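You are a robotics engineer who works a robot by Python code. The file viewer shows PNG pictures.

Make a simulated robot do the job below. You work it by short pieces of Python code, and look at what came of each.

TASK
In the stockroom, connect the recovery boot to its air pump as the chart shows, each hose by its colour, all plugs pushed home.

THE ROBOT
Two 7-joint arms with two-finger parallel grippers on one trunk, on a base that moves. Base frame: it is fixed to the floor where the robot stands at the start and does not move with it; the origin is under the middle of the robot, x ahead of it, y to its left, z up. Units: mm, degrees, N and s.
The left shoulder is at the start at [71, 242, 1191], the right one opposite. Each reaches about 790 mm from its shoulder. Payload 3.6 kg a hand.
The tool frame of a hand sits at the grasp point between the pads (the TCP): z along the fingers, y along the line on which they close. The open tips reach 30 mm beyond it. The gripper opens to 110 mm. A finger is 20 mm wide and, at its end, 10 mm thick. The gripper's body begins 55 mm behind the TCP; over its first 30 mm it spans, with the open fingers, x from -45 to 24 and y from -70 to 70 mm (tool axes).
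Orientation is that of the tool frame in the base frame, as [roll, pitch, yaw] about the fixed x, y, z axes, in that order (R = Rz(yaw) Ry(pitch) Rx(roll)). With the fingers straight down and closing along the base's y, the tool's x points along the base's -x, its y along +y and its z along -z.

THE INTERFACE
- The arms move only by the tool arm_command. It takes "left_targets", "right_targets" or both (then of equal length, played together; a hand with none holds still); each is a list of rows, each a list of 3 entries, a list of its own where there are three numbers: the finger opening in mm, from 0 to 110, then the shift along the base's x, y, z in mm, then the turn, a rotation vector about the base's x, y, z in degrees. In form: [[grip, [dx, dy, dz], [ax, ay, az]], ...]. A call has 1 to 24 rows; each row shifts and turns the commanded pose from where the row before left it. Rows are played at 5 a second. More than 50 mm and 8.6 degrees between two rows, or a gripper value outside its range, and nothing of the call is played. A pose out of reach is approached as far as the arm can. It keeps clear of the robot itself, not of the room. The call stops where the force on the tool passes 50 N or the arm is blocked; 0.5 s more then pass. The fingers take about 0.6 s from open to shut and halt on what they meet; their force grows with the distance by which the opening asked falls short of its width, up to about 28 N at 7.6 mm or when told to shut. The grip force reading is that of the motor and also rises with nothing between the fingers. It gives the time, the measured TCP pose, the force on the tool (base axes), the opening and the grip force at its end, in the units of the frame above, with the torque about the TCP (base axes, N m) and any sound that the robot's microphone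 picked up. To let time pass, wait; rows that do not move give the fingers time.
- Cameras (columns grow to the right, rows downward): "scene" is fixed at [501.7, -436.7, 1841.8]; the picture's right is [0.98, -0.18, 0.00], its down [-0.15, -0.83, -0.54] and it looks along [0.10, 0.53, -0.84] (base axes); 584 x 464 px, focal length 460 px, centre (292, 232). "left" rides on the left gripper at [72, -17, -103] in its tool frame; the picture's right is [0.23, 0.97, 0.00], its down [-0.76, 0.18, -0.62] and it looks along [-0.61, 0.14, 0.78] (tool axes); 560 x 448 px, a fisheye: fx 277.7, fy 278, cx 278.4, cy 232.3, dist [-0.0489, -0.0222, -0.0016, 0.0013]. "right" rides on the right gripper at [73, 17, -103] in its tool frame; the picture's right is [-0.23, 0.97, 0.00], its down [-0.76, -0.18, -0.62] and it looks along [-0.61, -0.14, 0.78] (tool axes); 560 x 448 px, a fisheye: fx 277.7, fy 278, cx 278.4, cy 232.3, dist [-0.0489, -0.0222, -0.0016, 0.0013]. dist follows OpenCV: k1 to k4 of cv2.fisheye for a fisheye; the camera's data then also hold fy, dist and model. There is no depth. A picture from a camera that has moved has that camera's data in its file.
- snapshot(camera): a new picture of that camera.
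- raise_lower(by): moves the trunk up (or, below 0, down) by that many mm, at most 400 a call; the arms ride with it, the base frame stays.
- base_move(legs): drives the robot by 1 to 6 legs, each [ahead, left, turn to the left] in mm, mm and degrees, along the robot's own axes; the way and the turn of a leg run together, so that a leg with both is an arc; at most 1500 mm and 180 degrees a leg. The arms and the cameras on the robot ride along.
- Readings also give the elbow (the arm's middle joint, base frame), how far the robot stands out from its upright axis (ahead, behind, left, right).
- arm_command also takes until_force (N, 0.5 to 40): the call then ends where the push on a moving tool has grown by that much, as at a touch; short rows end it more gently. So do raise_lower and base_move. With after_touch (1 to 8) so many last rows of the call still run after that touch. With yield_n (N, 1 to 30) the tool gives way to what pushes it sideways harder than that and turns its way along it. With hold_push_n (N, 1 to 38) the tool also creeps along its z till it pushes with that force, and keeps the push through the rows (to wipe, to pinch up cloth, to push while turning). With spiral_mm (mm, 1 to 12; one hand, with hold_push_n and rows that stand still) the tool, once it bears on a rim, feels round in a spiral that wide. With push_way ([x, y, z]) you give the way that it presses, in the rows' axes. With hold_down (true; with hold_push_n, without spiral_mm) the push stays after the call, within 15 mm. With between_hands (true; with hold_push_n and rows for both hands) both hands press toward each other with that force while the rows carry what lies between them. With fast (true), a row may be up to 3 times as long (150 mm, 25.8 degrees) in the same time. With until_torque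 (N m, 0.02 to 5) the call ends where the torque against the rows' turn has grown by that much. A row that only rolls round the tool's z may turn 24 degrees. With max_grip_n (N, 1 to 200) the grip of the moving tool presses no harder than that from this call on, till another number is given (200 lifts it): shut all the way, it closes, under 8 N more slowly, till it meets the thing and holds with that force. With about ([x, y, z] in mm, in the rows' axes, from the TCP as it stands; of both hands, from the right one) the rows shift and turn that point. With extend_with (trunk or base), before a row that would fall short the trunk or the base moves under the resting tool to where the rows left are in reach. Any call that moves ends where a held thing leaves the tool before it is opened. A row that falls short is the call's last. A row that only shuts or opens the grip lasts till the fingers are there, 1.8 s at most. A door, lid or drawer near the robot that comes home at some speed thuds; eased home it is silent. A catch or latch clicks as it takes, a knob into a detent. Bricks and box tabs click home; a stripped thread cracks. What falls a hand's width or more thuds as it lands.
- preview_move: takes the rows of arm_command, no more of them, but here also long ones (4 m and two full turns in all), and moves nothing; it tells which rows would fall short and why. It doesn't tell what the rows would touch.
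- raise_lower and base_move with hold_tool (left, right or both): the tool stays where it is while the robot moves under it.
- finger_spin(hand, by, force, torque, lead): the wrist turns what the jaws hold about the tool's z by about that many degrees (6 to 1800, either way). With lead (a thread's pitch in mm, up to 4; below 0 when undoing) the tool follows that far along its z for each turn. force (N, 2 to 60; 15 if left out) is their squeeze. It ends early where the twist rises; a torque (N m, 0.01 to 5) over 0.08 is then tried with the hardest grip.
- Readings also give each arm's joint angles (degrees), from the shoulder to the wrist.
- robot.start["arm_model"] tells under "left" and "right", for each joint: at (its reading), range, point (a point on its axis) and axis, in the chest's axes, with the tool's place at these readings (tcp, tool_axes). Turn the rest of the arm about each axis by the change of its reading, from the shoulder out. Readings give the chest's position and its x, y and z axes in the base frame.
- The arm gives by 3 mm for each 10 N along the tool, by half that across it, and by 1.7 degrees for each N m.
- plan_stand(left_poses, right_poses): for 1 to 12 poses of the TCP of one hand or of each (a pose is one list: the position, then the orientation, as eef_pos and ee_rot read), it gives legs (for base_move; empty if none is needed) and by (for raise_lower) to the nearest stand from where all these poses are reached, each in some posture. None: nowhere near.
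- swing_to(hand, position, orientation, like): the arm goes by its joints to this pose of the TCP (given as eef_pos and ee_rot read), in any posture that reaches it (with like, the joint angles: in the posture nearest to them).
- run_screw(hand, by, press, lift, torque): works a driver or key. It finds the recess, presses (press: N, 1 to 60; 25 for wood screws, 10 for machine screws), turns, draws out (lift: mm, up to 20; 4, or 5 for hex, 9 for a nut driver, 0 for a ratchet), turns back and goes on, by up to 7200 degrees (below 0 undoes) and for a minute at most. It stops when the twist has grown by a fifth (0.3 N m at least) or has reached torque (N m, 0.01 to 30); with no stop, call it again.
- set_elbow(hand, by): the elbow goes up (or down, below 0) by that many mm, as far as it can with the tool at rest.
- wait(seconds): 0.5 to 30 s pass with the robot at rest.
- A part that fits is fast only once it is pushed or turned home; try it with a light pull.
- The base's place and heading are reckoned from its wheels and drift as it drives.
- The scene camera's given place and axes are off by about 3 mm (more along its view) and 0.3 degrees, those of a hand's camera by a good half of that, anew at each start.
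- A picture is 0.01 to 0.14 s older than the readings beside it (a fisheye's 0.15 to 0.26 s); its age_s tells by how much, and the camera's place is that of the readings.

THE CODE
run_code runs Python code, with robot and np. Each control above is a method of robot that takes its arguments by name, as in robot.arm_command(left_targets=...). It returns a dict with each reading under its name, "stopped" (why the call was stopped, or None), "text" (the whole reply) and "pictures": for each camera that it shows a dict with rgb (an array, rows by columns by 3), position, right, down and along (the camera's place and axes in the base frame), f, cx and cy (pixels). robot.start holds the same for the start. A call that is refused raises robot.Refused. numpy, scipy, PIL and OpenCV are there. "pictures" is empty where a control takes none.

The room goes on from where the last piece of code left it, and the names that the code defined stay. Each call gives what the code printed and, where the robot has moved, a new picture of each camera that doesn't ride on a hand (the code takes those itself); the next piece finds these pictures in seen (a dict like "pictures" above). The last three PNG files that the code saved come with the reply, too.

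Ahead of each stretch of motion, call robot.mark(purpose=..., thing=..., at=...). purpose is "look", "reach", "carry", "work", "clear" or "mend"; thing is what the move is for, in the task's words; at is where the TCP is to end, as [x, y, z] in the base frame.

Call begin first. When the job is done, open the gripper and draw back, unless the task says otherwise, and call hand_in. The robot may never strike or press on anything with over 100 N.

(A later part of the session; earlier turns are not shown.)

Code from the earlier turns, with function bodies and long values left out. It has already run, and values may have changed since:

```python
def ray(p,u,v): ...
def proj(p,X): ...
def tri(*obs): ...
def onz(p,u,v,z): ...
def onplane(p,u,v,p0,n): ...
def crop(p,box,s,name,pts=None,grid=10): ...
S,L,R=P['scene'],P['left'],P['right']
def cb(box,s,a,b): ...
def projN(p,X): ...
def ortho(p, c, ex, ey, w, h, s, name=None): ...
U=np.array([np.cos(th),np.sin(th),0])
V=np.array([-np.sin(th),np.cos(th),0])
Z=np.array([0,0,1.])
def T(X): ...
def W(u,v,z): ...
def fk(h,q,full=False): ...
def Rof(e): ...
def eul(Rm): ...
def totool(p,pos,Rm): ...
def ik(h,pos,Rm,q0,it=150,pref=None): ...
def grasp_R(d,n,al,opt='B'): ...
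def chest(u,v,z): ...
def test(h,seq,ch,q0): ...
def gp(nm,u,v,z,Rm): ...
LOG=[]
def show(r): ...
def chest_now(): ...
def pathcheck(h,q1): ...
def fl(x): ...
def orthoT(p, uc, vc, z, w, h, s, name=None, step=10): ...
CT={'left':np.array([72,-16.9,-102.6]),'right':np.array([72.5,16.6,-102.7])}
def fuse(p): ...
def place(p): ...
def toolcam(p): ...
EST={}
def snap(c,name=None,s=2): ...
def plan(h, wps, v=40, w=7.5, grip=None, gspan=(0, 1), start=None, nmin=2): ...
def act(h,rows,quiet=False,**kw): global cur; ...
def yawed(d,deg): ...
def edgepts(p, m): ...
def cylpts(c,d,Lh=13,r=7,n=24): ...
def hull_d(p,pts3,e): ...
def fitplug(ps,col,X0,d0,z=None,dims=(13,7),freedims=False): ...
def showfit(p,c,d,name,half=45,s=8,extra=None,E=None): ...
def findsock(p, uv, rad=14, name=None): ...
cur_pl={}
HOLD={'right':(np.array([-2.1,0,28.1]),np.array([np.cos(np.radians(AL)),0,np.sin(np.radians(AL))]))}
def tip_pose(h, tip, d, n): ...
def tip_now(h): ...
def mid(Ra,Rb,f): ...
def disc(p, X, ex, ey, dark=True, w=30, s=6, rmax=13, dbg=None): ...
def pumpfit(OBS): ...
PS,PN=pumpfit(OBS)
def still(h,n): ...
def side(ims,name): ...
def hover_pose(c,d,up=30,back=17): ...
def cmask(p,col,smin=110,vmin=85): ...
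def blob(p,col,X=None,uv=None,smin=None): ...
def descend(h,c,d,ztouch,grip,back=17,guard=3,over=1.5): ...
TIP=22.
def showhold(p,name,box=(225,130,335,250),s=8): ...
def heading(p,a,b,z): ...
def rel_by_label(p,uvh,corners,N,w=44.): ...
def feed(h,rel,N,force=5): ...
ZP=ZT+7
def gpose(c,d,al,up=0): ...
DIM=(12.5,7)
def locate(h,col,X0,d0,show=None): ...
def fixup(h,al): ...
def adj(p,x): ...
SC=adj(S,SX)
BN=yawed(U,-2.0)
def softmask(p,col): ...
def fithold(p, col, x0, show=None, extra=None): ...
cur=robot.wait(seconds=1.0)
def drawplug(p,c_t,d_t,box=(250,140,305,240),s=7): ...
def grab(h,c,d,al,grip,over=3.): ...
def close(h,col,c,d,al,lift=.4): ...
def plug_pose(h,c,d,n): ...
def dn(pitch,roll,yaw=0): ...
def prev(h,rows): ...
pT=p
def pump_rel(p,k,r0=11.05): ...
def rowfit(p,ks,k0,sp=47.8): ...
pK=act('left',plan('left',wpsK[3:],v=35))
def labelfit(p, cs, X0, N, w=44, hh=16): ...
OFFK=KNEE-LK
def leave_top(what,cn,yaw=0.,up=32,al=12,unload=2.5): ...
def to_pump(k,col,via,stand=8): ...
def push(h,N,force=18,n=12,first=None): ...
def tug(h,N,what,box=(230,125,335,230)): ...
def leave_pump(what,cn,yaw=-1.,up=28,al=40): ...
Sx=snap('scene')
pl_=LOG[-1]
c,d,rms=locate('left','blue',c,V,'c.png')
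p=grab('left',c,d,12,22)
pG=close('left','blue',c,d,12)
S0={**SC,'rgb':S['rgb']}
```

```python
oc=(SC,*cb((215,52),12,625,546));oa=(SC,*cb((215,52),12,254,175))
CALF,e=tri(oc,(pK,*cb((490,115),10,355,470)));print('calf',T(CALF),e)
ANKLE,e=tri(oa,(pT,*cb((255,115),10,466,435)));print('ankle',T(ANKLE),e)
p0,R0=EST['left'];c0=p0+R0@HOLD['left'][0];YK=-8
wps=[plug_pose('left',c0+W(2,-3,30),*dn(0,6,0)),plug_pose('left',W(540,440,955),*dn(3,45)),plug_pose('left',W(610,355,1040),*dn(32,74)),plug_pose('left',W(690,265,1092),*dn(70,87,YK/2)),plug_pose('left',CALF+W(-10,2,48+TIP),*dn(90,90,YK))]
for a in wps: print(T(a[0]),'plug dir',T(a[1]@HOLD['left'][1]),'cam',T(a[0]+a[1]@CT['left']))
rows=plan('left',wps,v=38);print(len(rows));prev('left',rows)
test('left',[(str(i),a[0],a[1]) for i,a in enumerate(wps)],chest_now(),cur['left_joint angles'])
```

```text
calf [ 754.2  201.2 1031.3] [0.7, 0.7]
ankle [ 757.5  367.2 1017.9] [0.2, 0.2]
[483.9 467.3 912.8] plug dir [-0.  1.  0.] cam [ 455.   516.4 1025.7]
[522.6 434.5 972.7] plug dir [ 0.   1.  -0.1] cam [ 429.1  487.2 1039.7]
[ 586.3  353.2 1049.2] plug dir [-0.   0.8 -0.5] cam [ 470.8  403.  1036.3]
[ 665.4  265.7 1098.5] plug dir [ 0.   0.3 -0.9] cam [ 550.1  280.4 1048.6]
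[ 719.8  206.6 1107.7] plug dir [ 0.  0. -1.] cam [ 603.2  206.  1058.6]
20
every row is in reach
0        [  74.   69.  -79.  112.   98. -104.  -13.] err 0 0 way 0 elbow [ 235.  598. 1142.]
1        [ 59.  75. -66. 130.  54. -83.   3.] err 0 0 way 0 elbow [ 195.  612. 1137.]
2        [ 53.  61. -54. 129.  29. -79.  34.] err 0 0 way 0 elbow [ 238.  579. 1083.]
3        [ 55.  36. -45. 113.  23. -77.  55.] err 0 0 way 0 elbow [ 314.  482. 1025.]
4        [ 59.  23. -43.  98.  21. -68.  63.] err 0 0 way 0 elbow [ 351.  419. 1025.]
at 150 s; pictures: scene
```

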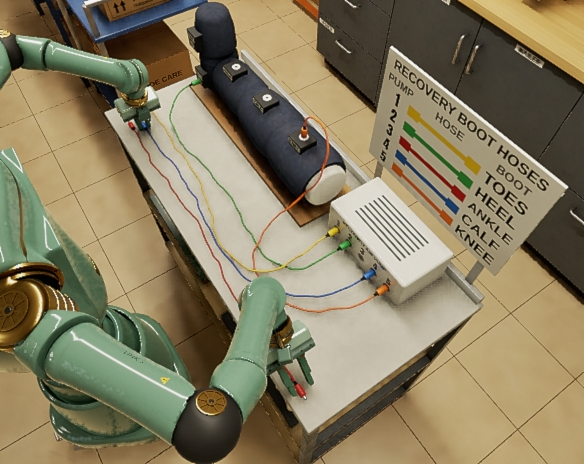

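```python
robot.mark(purpose='carry',thing="blue hose plug to the boot's CALF socket",at=fl(plug_pose('left',CALF+12.5*Z,*dn(90,90,YK))[0]))
pC=act('left',rows)
Sx=snap('scene');crop(Sx,(170,40,400,330),3.5,'b.png')
crop(pC,(235,0,385,95),7,'a.png',pts=[CALF]);side([crop(pG,(245,135,305,255),8,None),crop(pC,(245,135,305,255),8,None)],'c.png')
```

```text
left n 20 stopped: None t 154.5 | uvz [ 718.6  205.1 1105.7] F [ 0.1 -0.  -0.2] grip 13.4 27.8 q [ 72.  31. -62.  98.  22. -67.  81.]
   ["left joints allow a turn about the tool's z of: [320.0, -160.0]"]
at 155 s; pictures: scene, b.png, a.png, c.png
```

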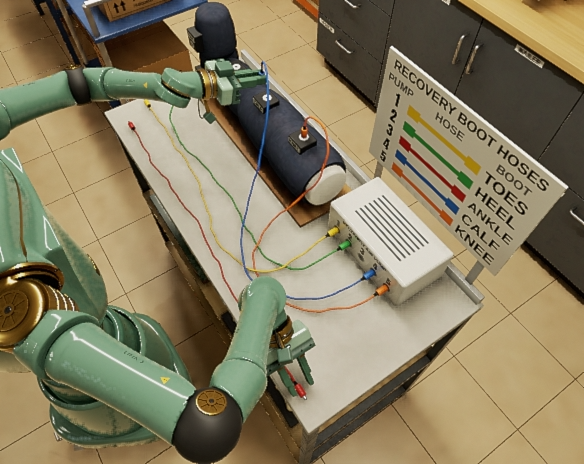

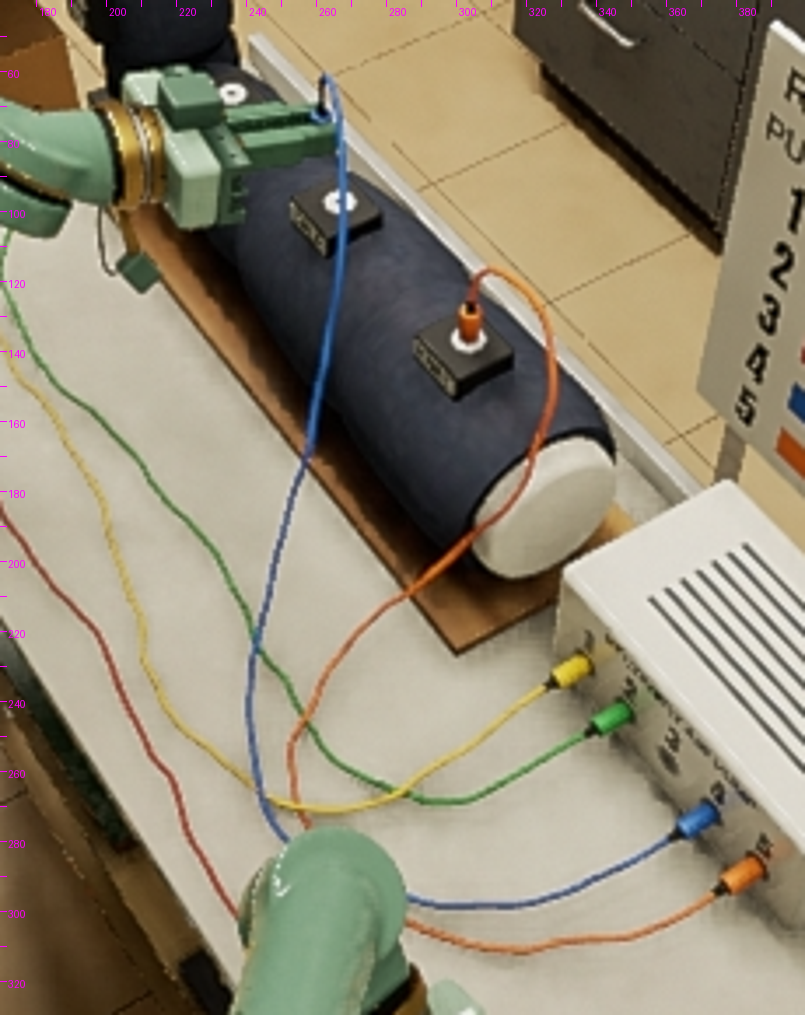

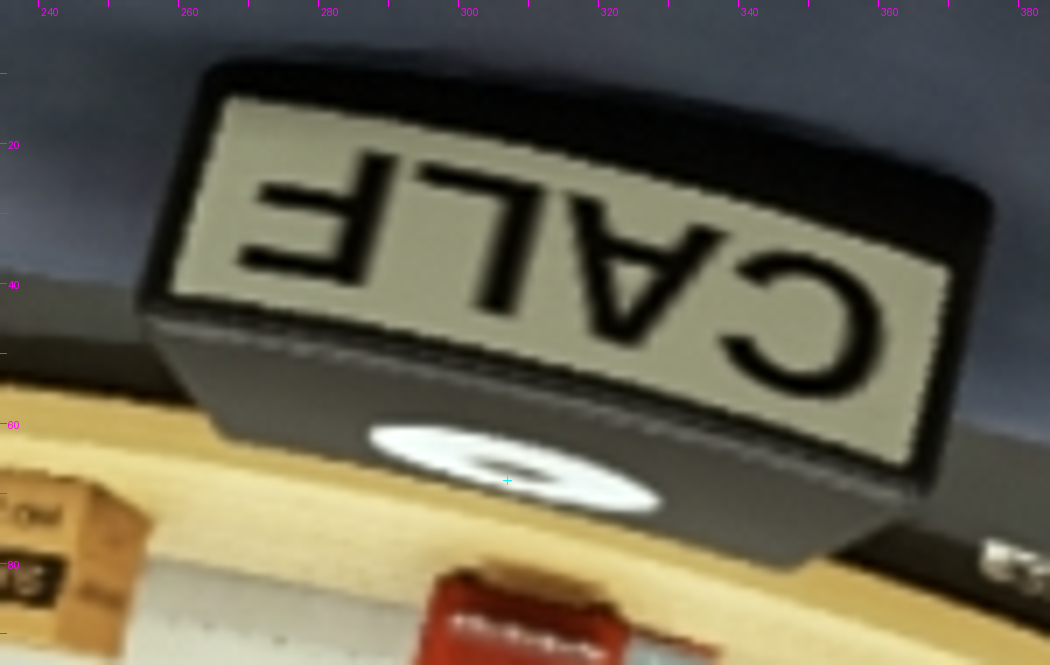

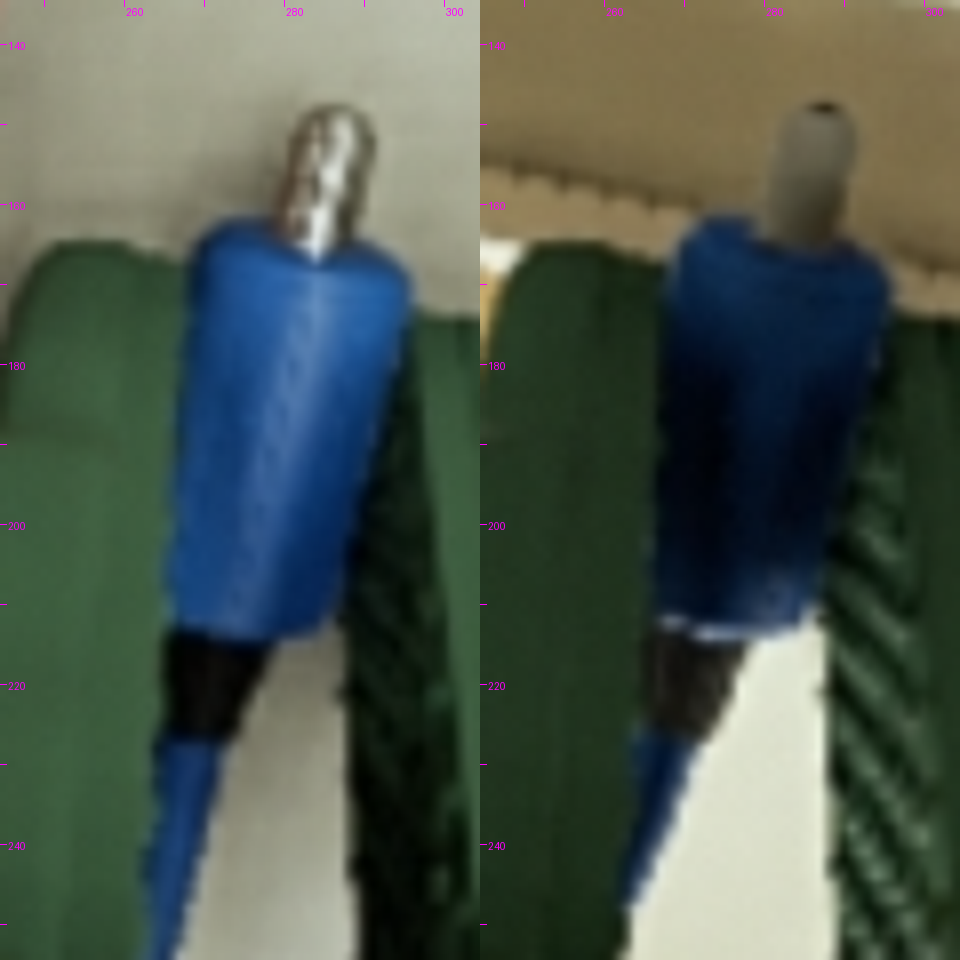

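```python
bk=(235,0)
LC=labelfit(pC,[cb(bk,7,*a) for a in[(171,291),(908,464),(951,268),(226,96)]],CALF-OFFK,BN,w=47.4)
uvh=cb(bk,7,516,469);X1=onplane(pC,*uvh,LC+OFFK,BN);print('by label',T(LC+OFFK),'ray on that plane',T(X1),'scene tri',T(tri((pC,*uvh),oc)[0]))
CALF=X1-.5*U;OFFC=CALF-LC
HOLD['left']=(HOLD['left'][0]+.5*HOLD['left'][1],HOLD['left'][1])
dK,nK=dn(90,90,YK)
assert np.linalg.norm(X1-tri((pC,*uvh),oc)[0])<4
p=act('left',plan('left',[tip_pose('left',CALF+W(-1,0,22),dK,nK),tip_pose('left',CALF+6*Z,dK,nK)],v=16))
Sx=snap('scene');c_t,d_t=HOLD['left'];Pw,Rw=EST['left'];SCx={**SC,'rgb':Sx['rgb']}
crop(SCx,(240,65,290,120),16,'b.png',pts=[Pw+Rw@(c_t+s_*d_t) for s_ in(22,-12.5,-22.5)]+[CALF])
crop(p,(220,70,370,200),7,'a.png',pts=[CALF,LC]);pC2=p
```

```text
label [ 724.8  202.1 1019.2] yaw 0.1 h 15.8 res [-0.2 -0.5 -0.2  0.4 -0.   0.4  0.3 -0.3  0.2]
by label [ 754.9  201.1 1029.9] ray on that plane [ 754.9  201.6 1030. ] scene tri [ 754.   201.9 1030.5]
left n 4 stopped: None t 155.6 | uvz [ 731.   205.4 1066.1] F [ 0.  -0.2  0. ] grip 13.4 28.3 q [ 68.  30. -63.  93.  15. -60.  82.]
   ["left joints allow a turn about the tool's z of: [330.0, -170.0]"]
at 156 s; pictures: scene, b.png, a.png
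```

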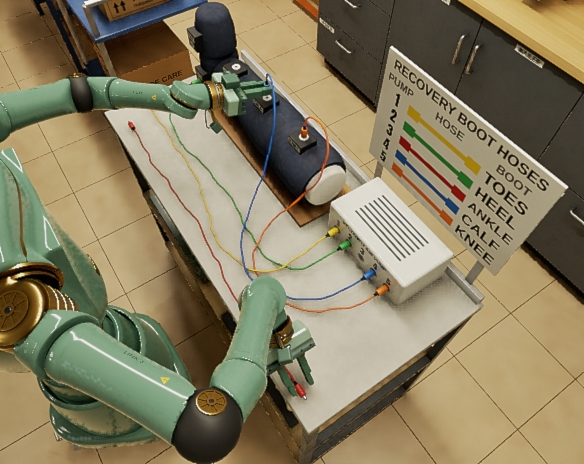

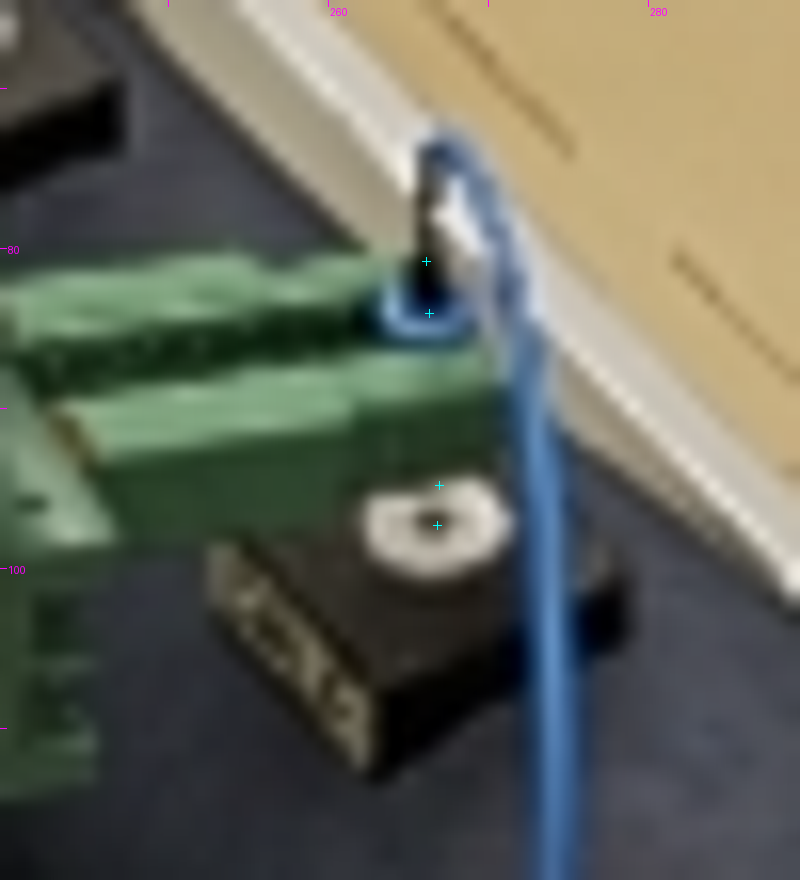

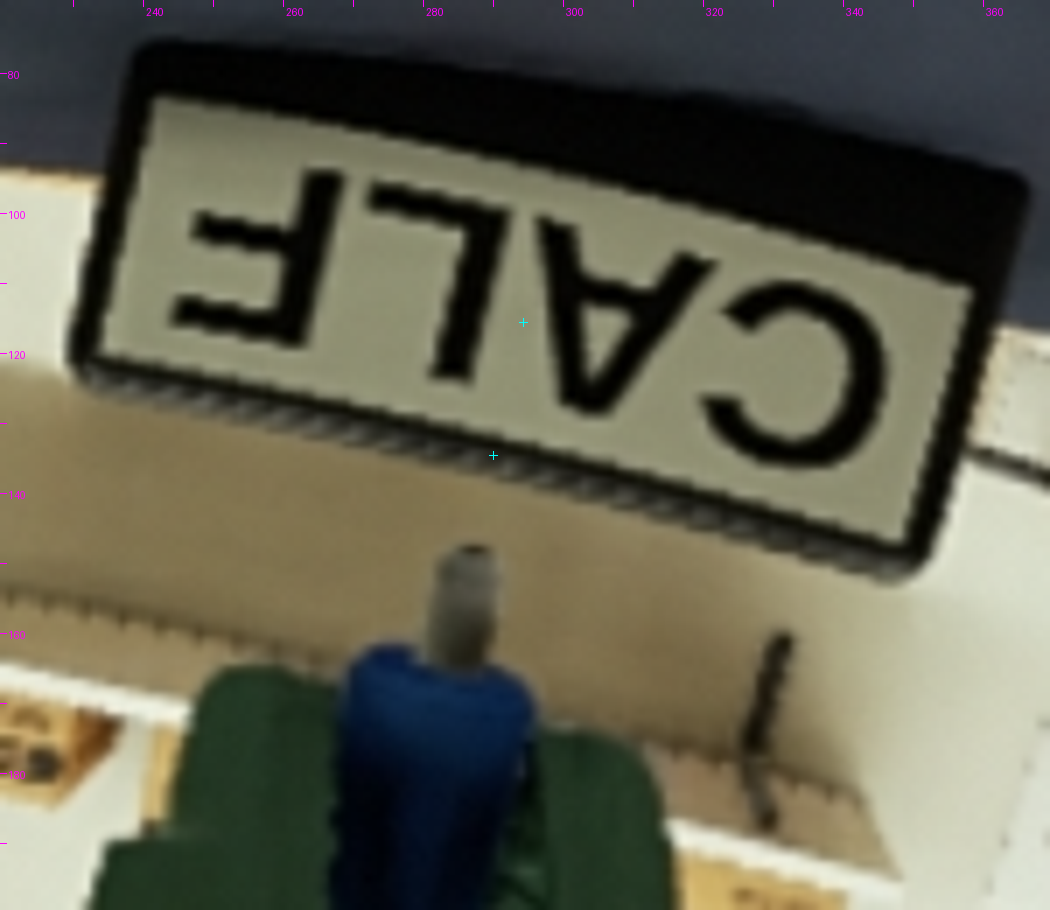

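```python
b2=(220,70)
L2c=labelfit(pC2,[cb(b2,7,*a) for a in[(101,356),(904,543),(974,290),(155,95)]],LC,BN,w=47.4)
t_,d_=tip_now('left');rel=L2c+OFFC-t_;print('rel',T(rel))
assert np.linalg.norm(rel[:2])<3
robot.mark(purpose='work',thing='push blue hose plug home in the CALF socket',at=fl(EST['left'][0]-17*Z))
Pb=EST['left'][0];p=feed('left',rel,-Z);print('moved',T(EST['left'][0]-Pb))
crop(p,(215,85,365,215),7,'a.png')
```

```text
label [ 725.5  202.7 1018.1] yaw -0.0 h 15.9 res [-0.2 -0.2 -0.   0.2 -0.1  0.1  0.3 -0.  -0. ]
rel [-0.4  0.1 -8.5]
left n 12 stopped: stopped in row 9 (left hand): the force on the tool changed by as much as was asked; the commanded pose now lies on the row's line, as far along as the tool got t 157.9 | uvz [ 729.8  205.5 1056.3] F [-1.6 -0.3  0.3] grip 13.4 28.0 q [ 67.  29. -63.  92.  14. -60.  82.]
   ["left joints allow a turn about the tool's z of: [330.0, -170.0]", "stopped in row 9 (left hand): the force on the tool changed by as much as was asked; the commanded pose now lies on the row's line, as far along as the tool got"]
moved [-1.2  0.1 -9.8]
at 158 s; pictures: scene, a.png
```

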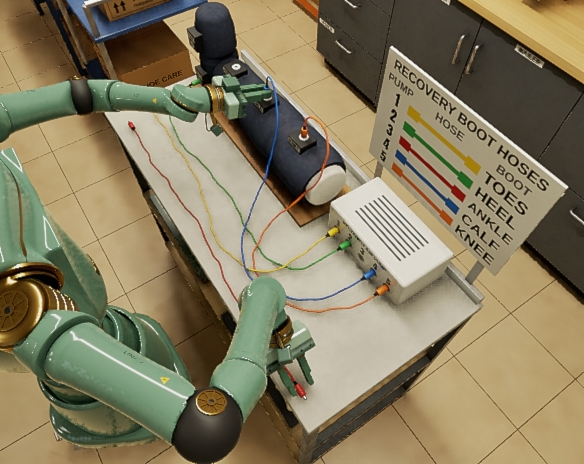

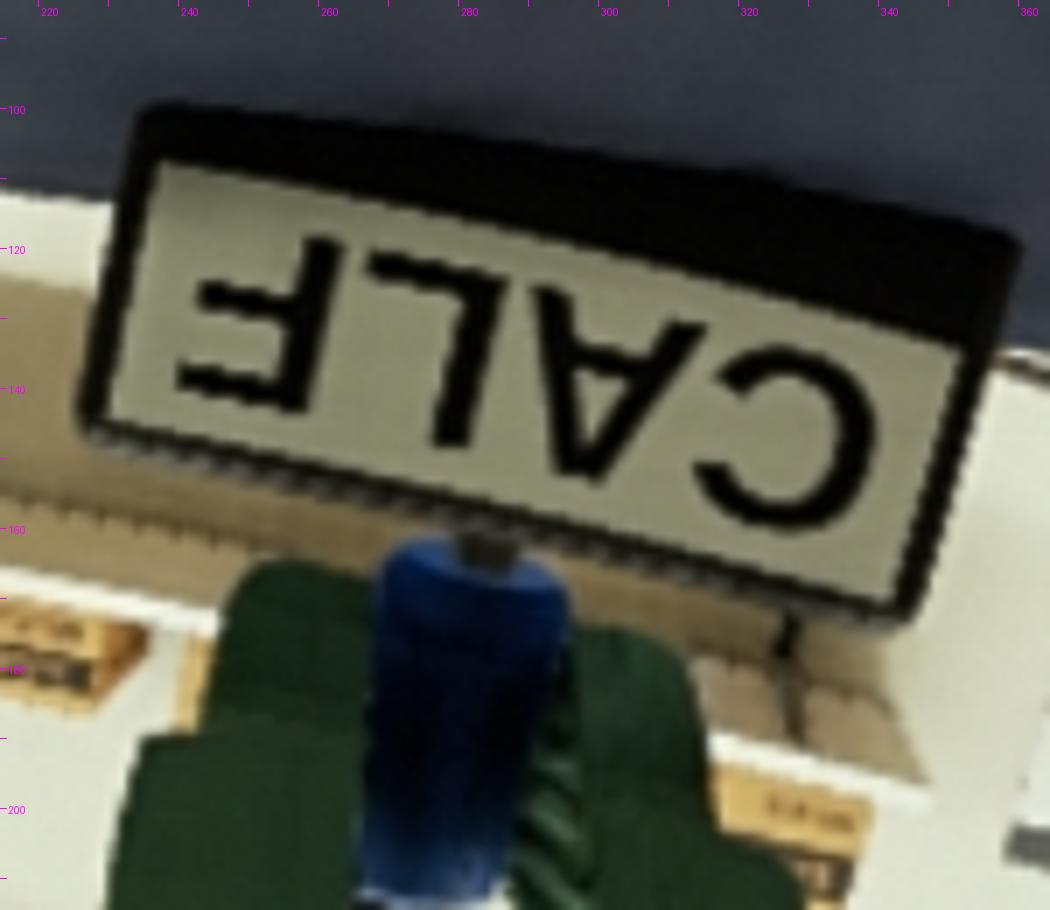

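```python
p=push('left',-Z,force=17,n=13,first=W(-.6,0,-.5))
if 'snap' in cur['text']:
    p=tug('left',-Z,'blue hose plug in the CALF socket')
else: crop(p,(220,100,360,230),8,'a.png')
```

```text
left n 14 stopped: stopped in row 14 (left hand): the force on the tool changed by as much as was asked; the commanded pose now lies on the row's line, as far along as the tool got t 161.3 | uvz [ 729.3  205.  1049.4] F [-1.2  1.   3.3] grip 13.4 27.8 q [ 65.  29. -63.  92.  11. -58.  82.]
   ["left joints allow a turn about the tool's z of: [330.0, -170.0]", 'heard: snap', "stopped in row 14 (left hand): the force on the tool changed by as much as was asked; the commanded pose now lies on the row's line, as far along as the tool got"]
moved [-0.5 -0.5 -6.9]
left n 6 stopped: stopped in row 6 (left hand): the force on the tool changed by as much as was asked; the commanded pose now lies on the row's line, as far along as the tool got t 163.1 | uvz [ 730.1  205.4 1049.7] F [ 0.1  0.1 -3.9] grip 13.4 27.6 q [ 66.  29. -62.  92.  14. -59.  81.]
   ["left joints allow a turn about the tool's z of: [330.0, -170.0]", "stopped in row 6 (left hand): the force on the tool changed by as much as was asked; the commanded pose now lies on the row's line, as far along as the tool got"]
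moved [0.8 0.4 0.3]
at 163 s; pictures: scene, a.png
```

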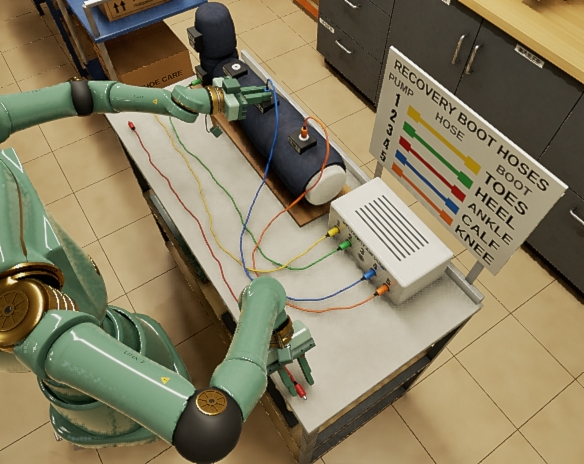

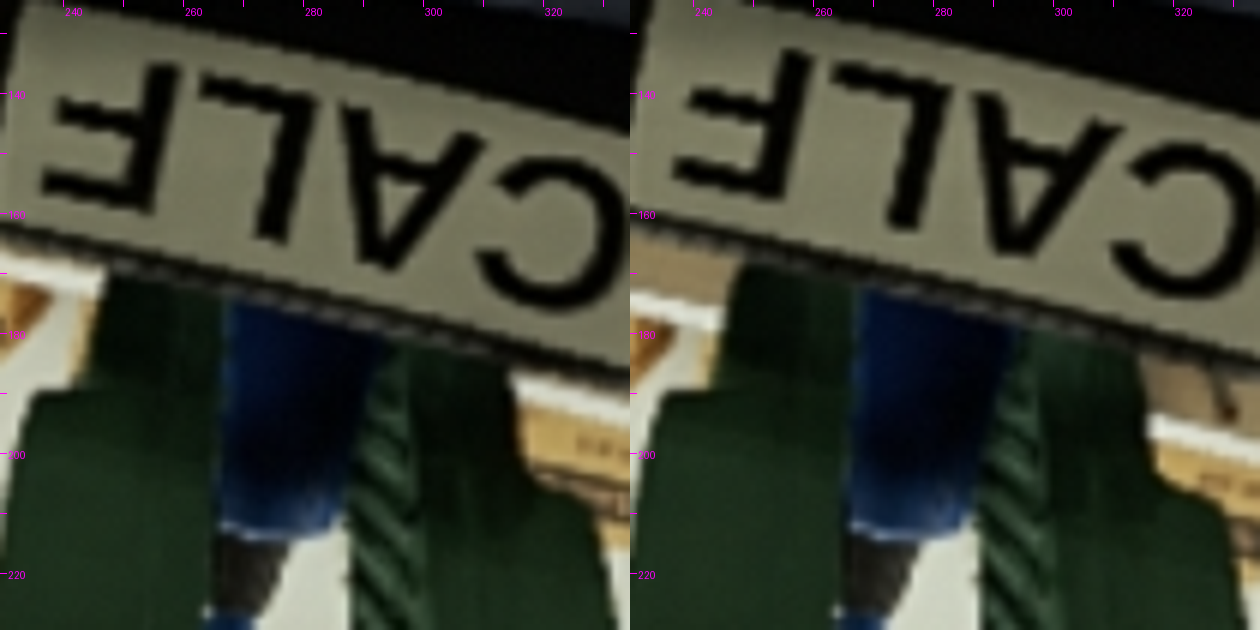

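```python
p=leave_top('blue hose plug in the CALF socket',cur_pl['fred'],-1.5,up=30,unload=1.2)
c,d,rms=locate('right','red',cur_pl['red'],-V,'c.png')
assert rms<2 and np.linalg.norm(c-cur_pl['red'])<8
robot.mark(purpose='reach',thing='red hose, pump-end plug',at=fl(gpose(c,d,40)[0]))
p=grab('right',c,d,40,30,over=4.)
pGr=close('right','red',c,d,40)
```

```text
every row is in reach
left n 19 stopped: None t 167.3 | uvz [455.4 491.4 912.5] F [ 0.1  0.1 -0.7] grip 31.5 0.1 q [  75.   74.  -80.  112.  104. -106.  -19.]
   ["left joints allow a turn about the tool's z of: [150.0, -190.0]"]
red [ 430.3 -416.4  857.7] yaw -0.9 rms 1.15
right n 11 stopped: stopped in row 11 (right hand): the force on the tool changed by as much as was asked; the commanded pose now lies on the row's line, as far along as the tool got t 169.9 | uvz [ 430.8 -399.1  878.6] F [-1.  -0.2  2.4] grip 30.4 1.3 q [ 104.   66. -131.  113. -162.  109.  114.]
   ["right joints allow a turn about the tool's z of: [60.0, -290.0]", "stopped in row 11 (right hand): the force on the tool changed by as much as was asked; the commanded pose now lies on the row's line, as far along as the tool got"]
in tool: along 17.9 side 0.2 table 849.2 yaw 0.4 rms 1.20
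right n 2 stopped: None t 170.7 | uvz [ 430.8 -399.2  879. ] F [ 0.4 -0.6  0.9] grip 13.9 28.3 q [ 104.   66. -131.  113. -162.  109.  114.]
   ["right joints allow a turn about the tool's z of: [60.0, -290.0]"]
at 171 s; pictures: scene, c.png, b.png, a.png
```

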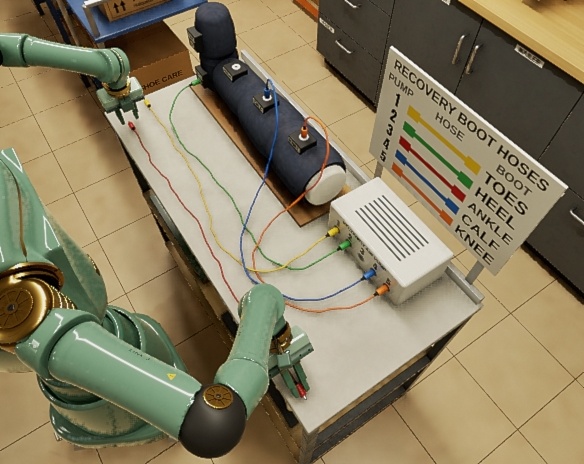

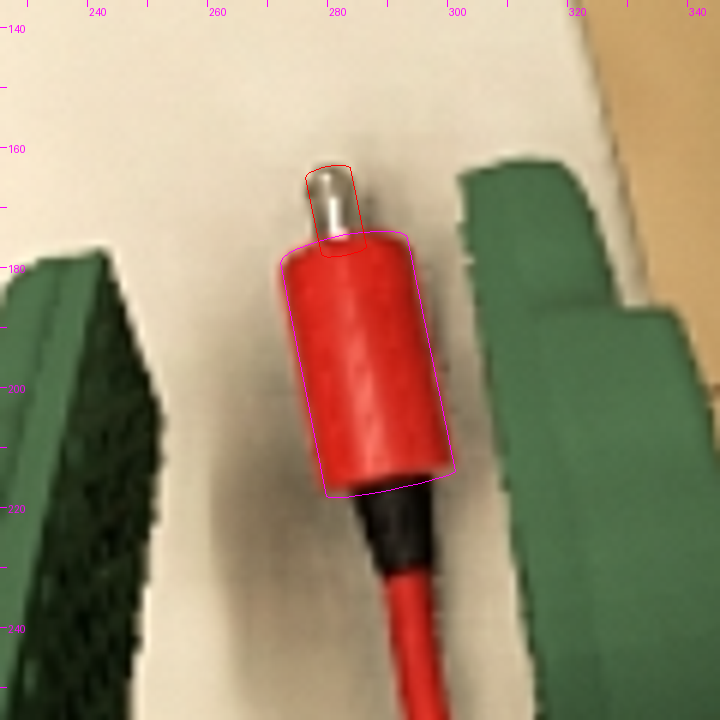

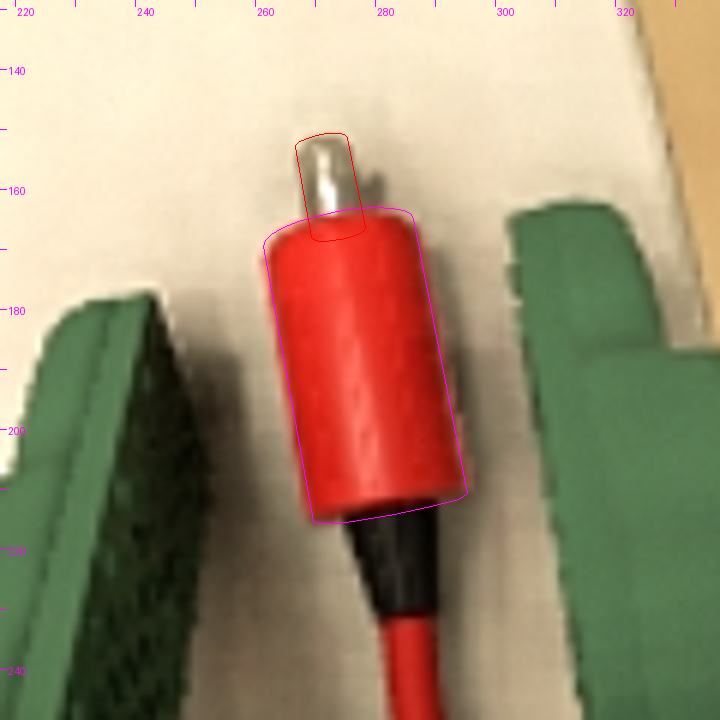

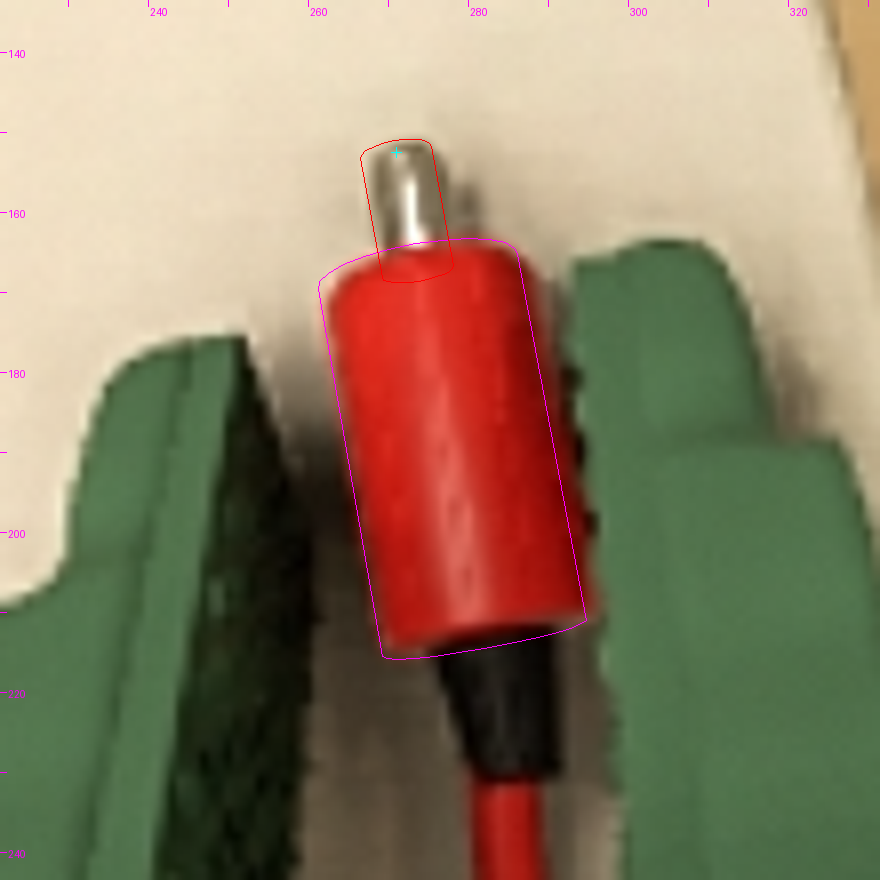

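```python
p=snap('right');print(p['age_s']);showhold(p,'a.png');pGr=p
```

```text
0.249
at 171 s; pictures: a.png
```

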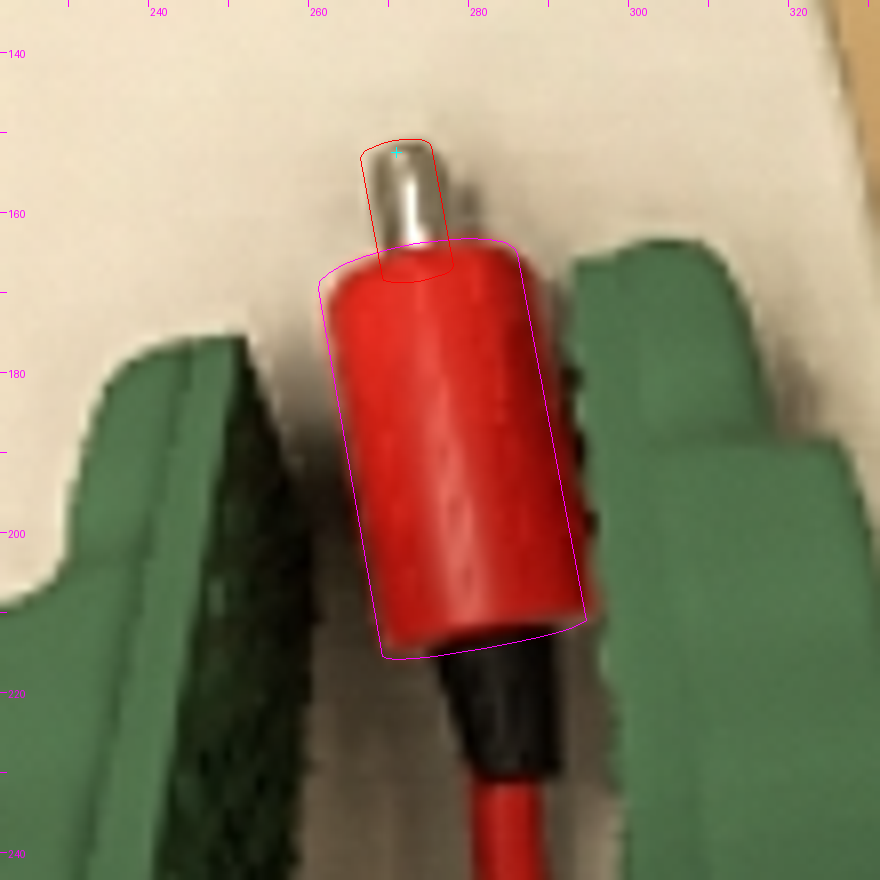

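```python
cur=robot.wait(seconds=.5);p=snap('right');print(cur['right_grip_width'],cur['right_gripper_force']);showhold(p,'a.png');pGr=p
```

```text
13.9 28.1
at 171 s; pictures: scene, a.png
```

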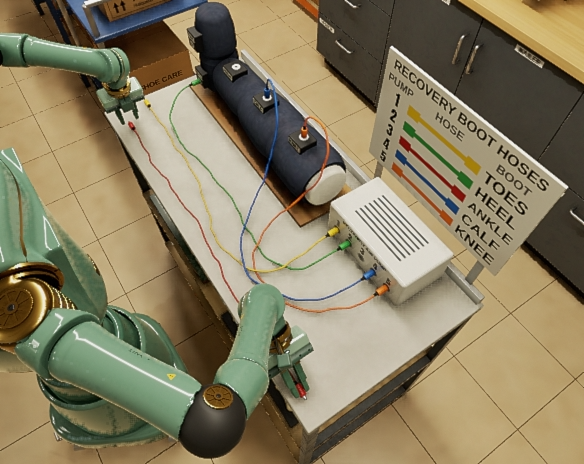

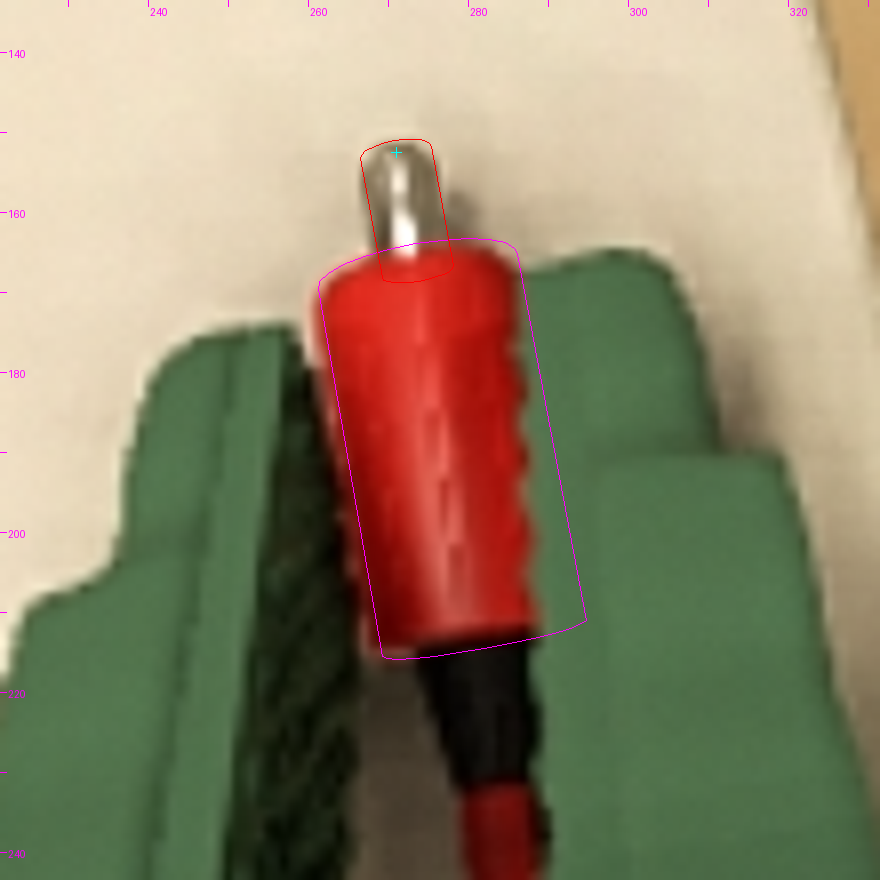

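```python
w_=to_pump(3,'red',[((505,-325,932),.45),((615,-258,932),.93)]);rows=plan('right',w_,v=34);prev('right',rows)
p=act('right',rows)
t_,d_=tip_now('right')
side([crop(pGr,(235,110,315,250),6,None),crop(p,(235,110,315,250),6,None,pts=[t_,PS[3]])],'a.png');crop(p,(0,0,560,448),2,'b.png',grid=20)
Xs,_=pump_rel(p,3,11.2)
ortho(p,PS[3],yawed(PN,-90),-Z,240,50,5,'c.png')
```

```text
every row is in reach
right n 14 stopped: None t 174.4 | uvz [ 676.6 -247.5  914.4] F [0.7 0.6 0. ] grip 13.9 28.3 q [ 104.   48. -124.   89. -139.   42.   59.]
   ["right joints allow a turn about the tool's z of: [160.0, -250.0]"]
r 10.71 socket by size [ 725.5 -249.6  888.7] map [ 722.9 -251.4  890.1] tip [ 716.4 -248.1  891.7] rel [ 9.1 -1.5 -3. ]
at 174 s; pictures: scene, a.png, b.png, c.png
```

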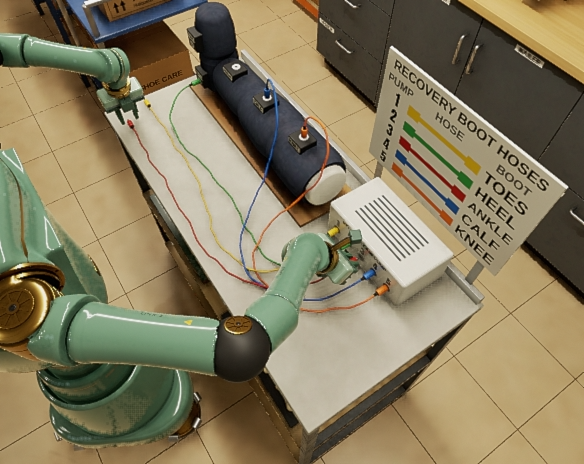

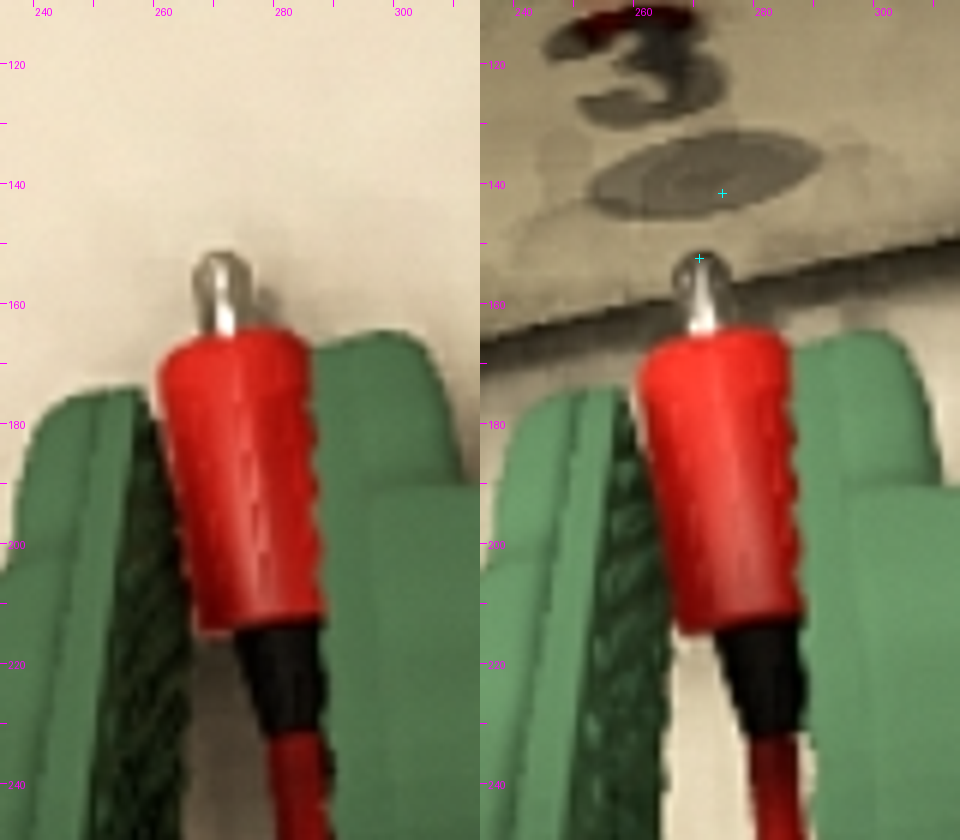

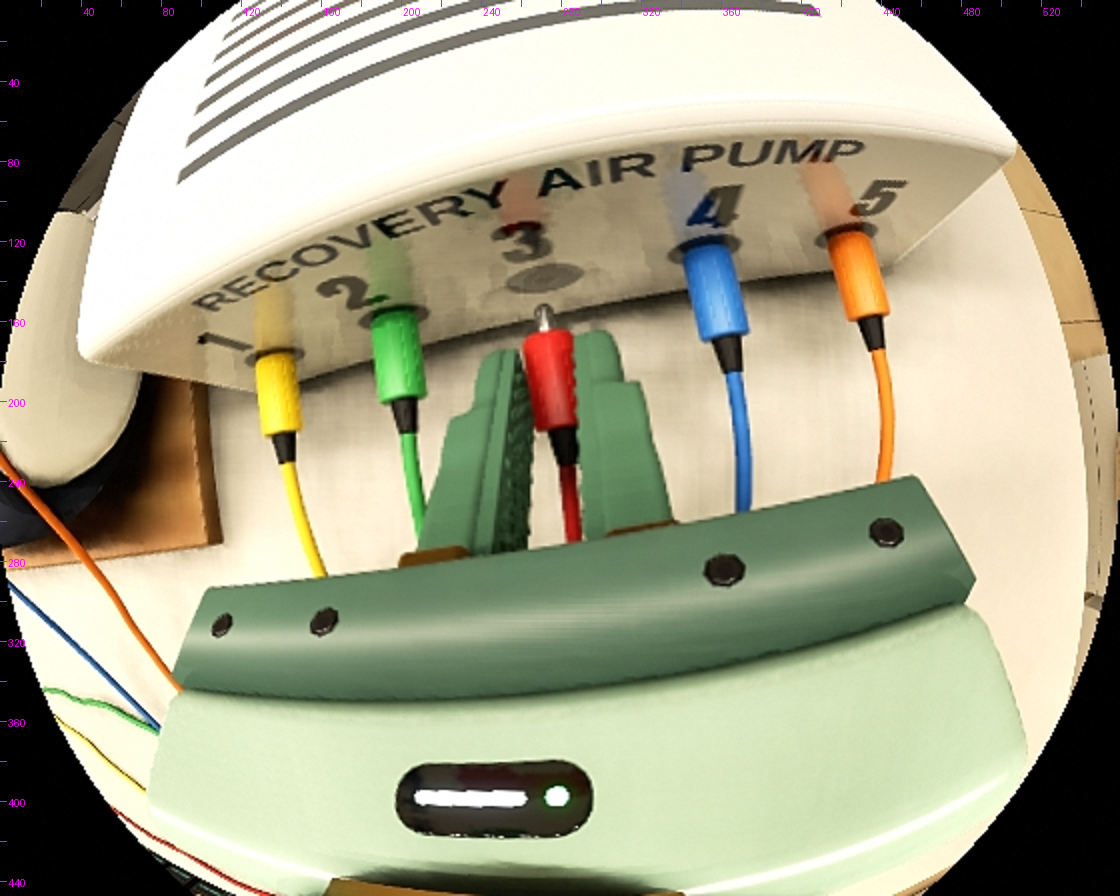

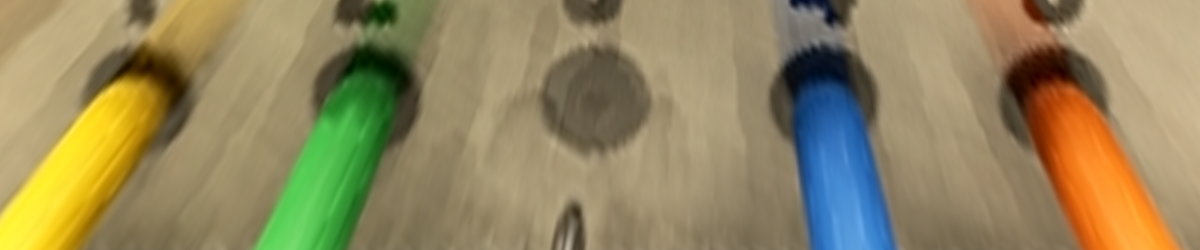

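```python
robot.mark(purpose='work',thing='push red hose plug home in pump socket 3',at=fl(EST['right'][0]+18*PN))
Pb=EST['right'][0]
p=feed('right',W(9.0,-1.5,-1.3),PN);print('moved',T(EST['right'][0]-Pb))
crop(p,(230,115,320,215),10,'a.png',pts=[tip_now('right')[0]])
```

```text
right n 12 stopped: stopped in row 8 (right hand): the force on the tool changed by as much as was asked; the commanded pose now lies on the row's line, as far along as the tool got t 176.5 | uvz [ 684.3 -249.7  913.3] F [-0.7  0.3  1.2] grip 13.3 27.6 q [ 104.   46. -124.   86. -137.   40.   58.]
   ["right joints allow a turn about the tool's z of: [160.0, -250.0]", "stopped in row 8 (right hand): the force on the tool changed by as much as was asked; the commanded pose now lies on the row's line, as far along as the tool got"]
moved [ 7.7 -2.1 -1.1]
at 176 s; pictures: scene, a.png
```

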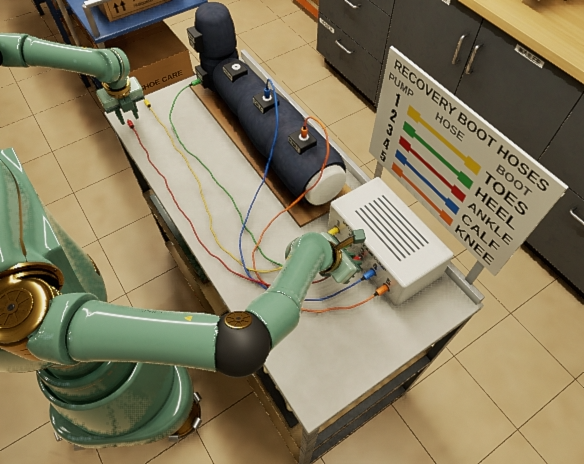

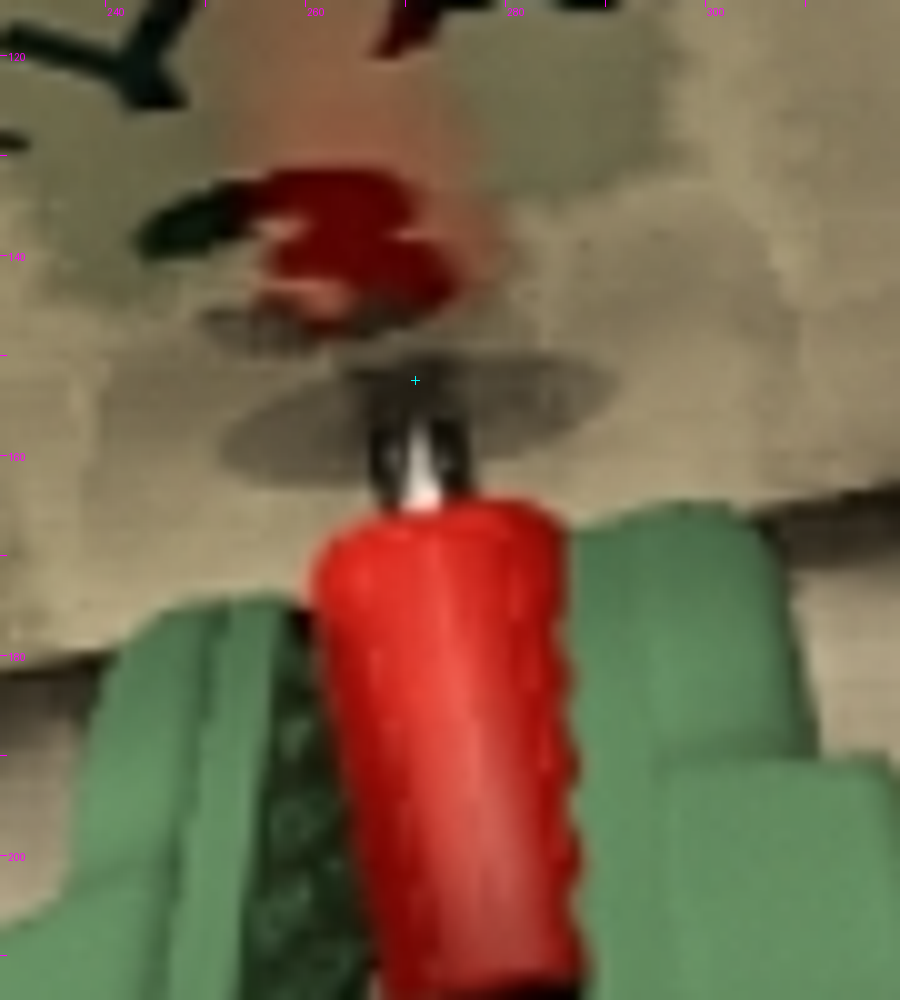

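```python
p=push('right',PN,first=W(.5,0,.3))
if 'snap' in cur['text']:
    p=tug('right',PN,'red hose plug in pump socket 3')
else: crop(p,(230,125,320,225),10,'a.png')
```

```text
right n 13 stopped: stopped in row 12 (right hand): the force on the tool changed by as much as was asked; the commanded pose now lies on the row's line, as far along as the tool got t 179.4 | uvz [ 690.7 -250.6  914.3] F [-7.   1.1  4. ] grip 13.3 28.1 q [ 103.   45. -124.   83. -134.   40.   55.]
   ["right joints allow a turn about the tool's z of: [160.0, -250.0]", 'heard: snap', "stopped in row 12 (right hand): the force on the tool changed by as much as was asked; the commanded pose now lies on the row's line, as far along as the tool got"]
moved [ 6.5 -0.9  1. ]
right n 7 stopped: stopped in row 7 (right hand): the force on the tool changed by as much as was asked; the commanded pose now lies on the row's line, as far along as the tool got t 181.2 | uvz [ 690.8 -250.6  913.1] F [ 3.4  1.6 -1.2] grip 13.3 27.8 q [ 103.   46. -124.   85. -137.   39.   57.]
   ["right joints allow a turn about the tool's z of: [160.0, -250.0]", "stopped in row 7 (right hand): the force on the tool changed by as much as was asked; the commanded pose now lies on the row's line, as far along as the tool got"]
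moved [ 0.1  0.  -1.2]
at 181 s; pictures: scene, a.png
```

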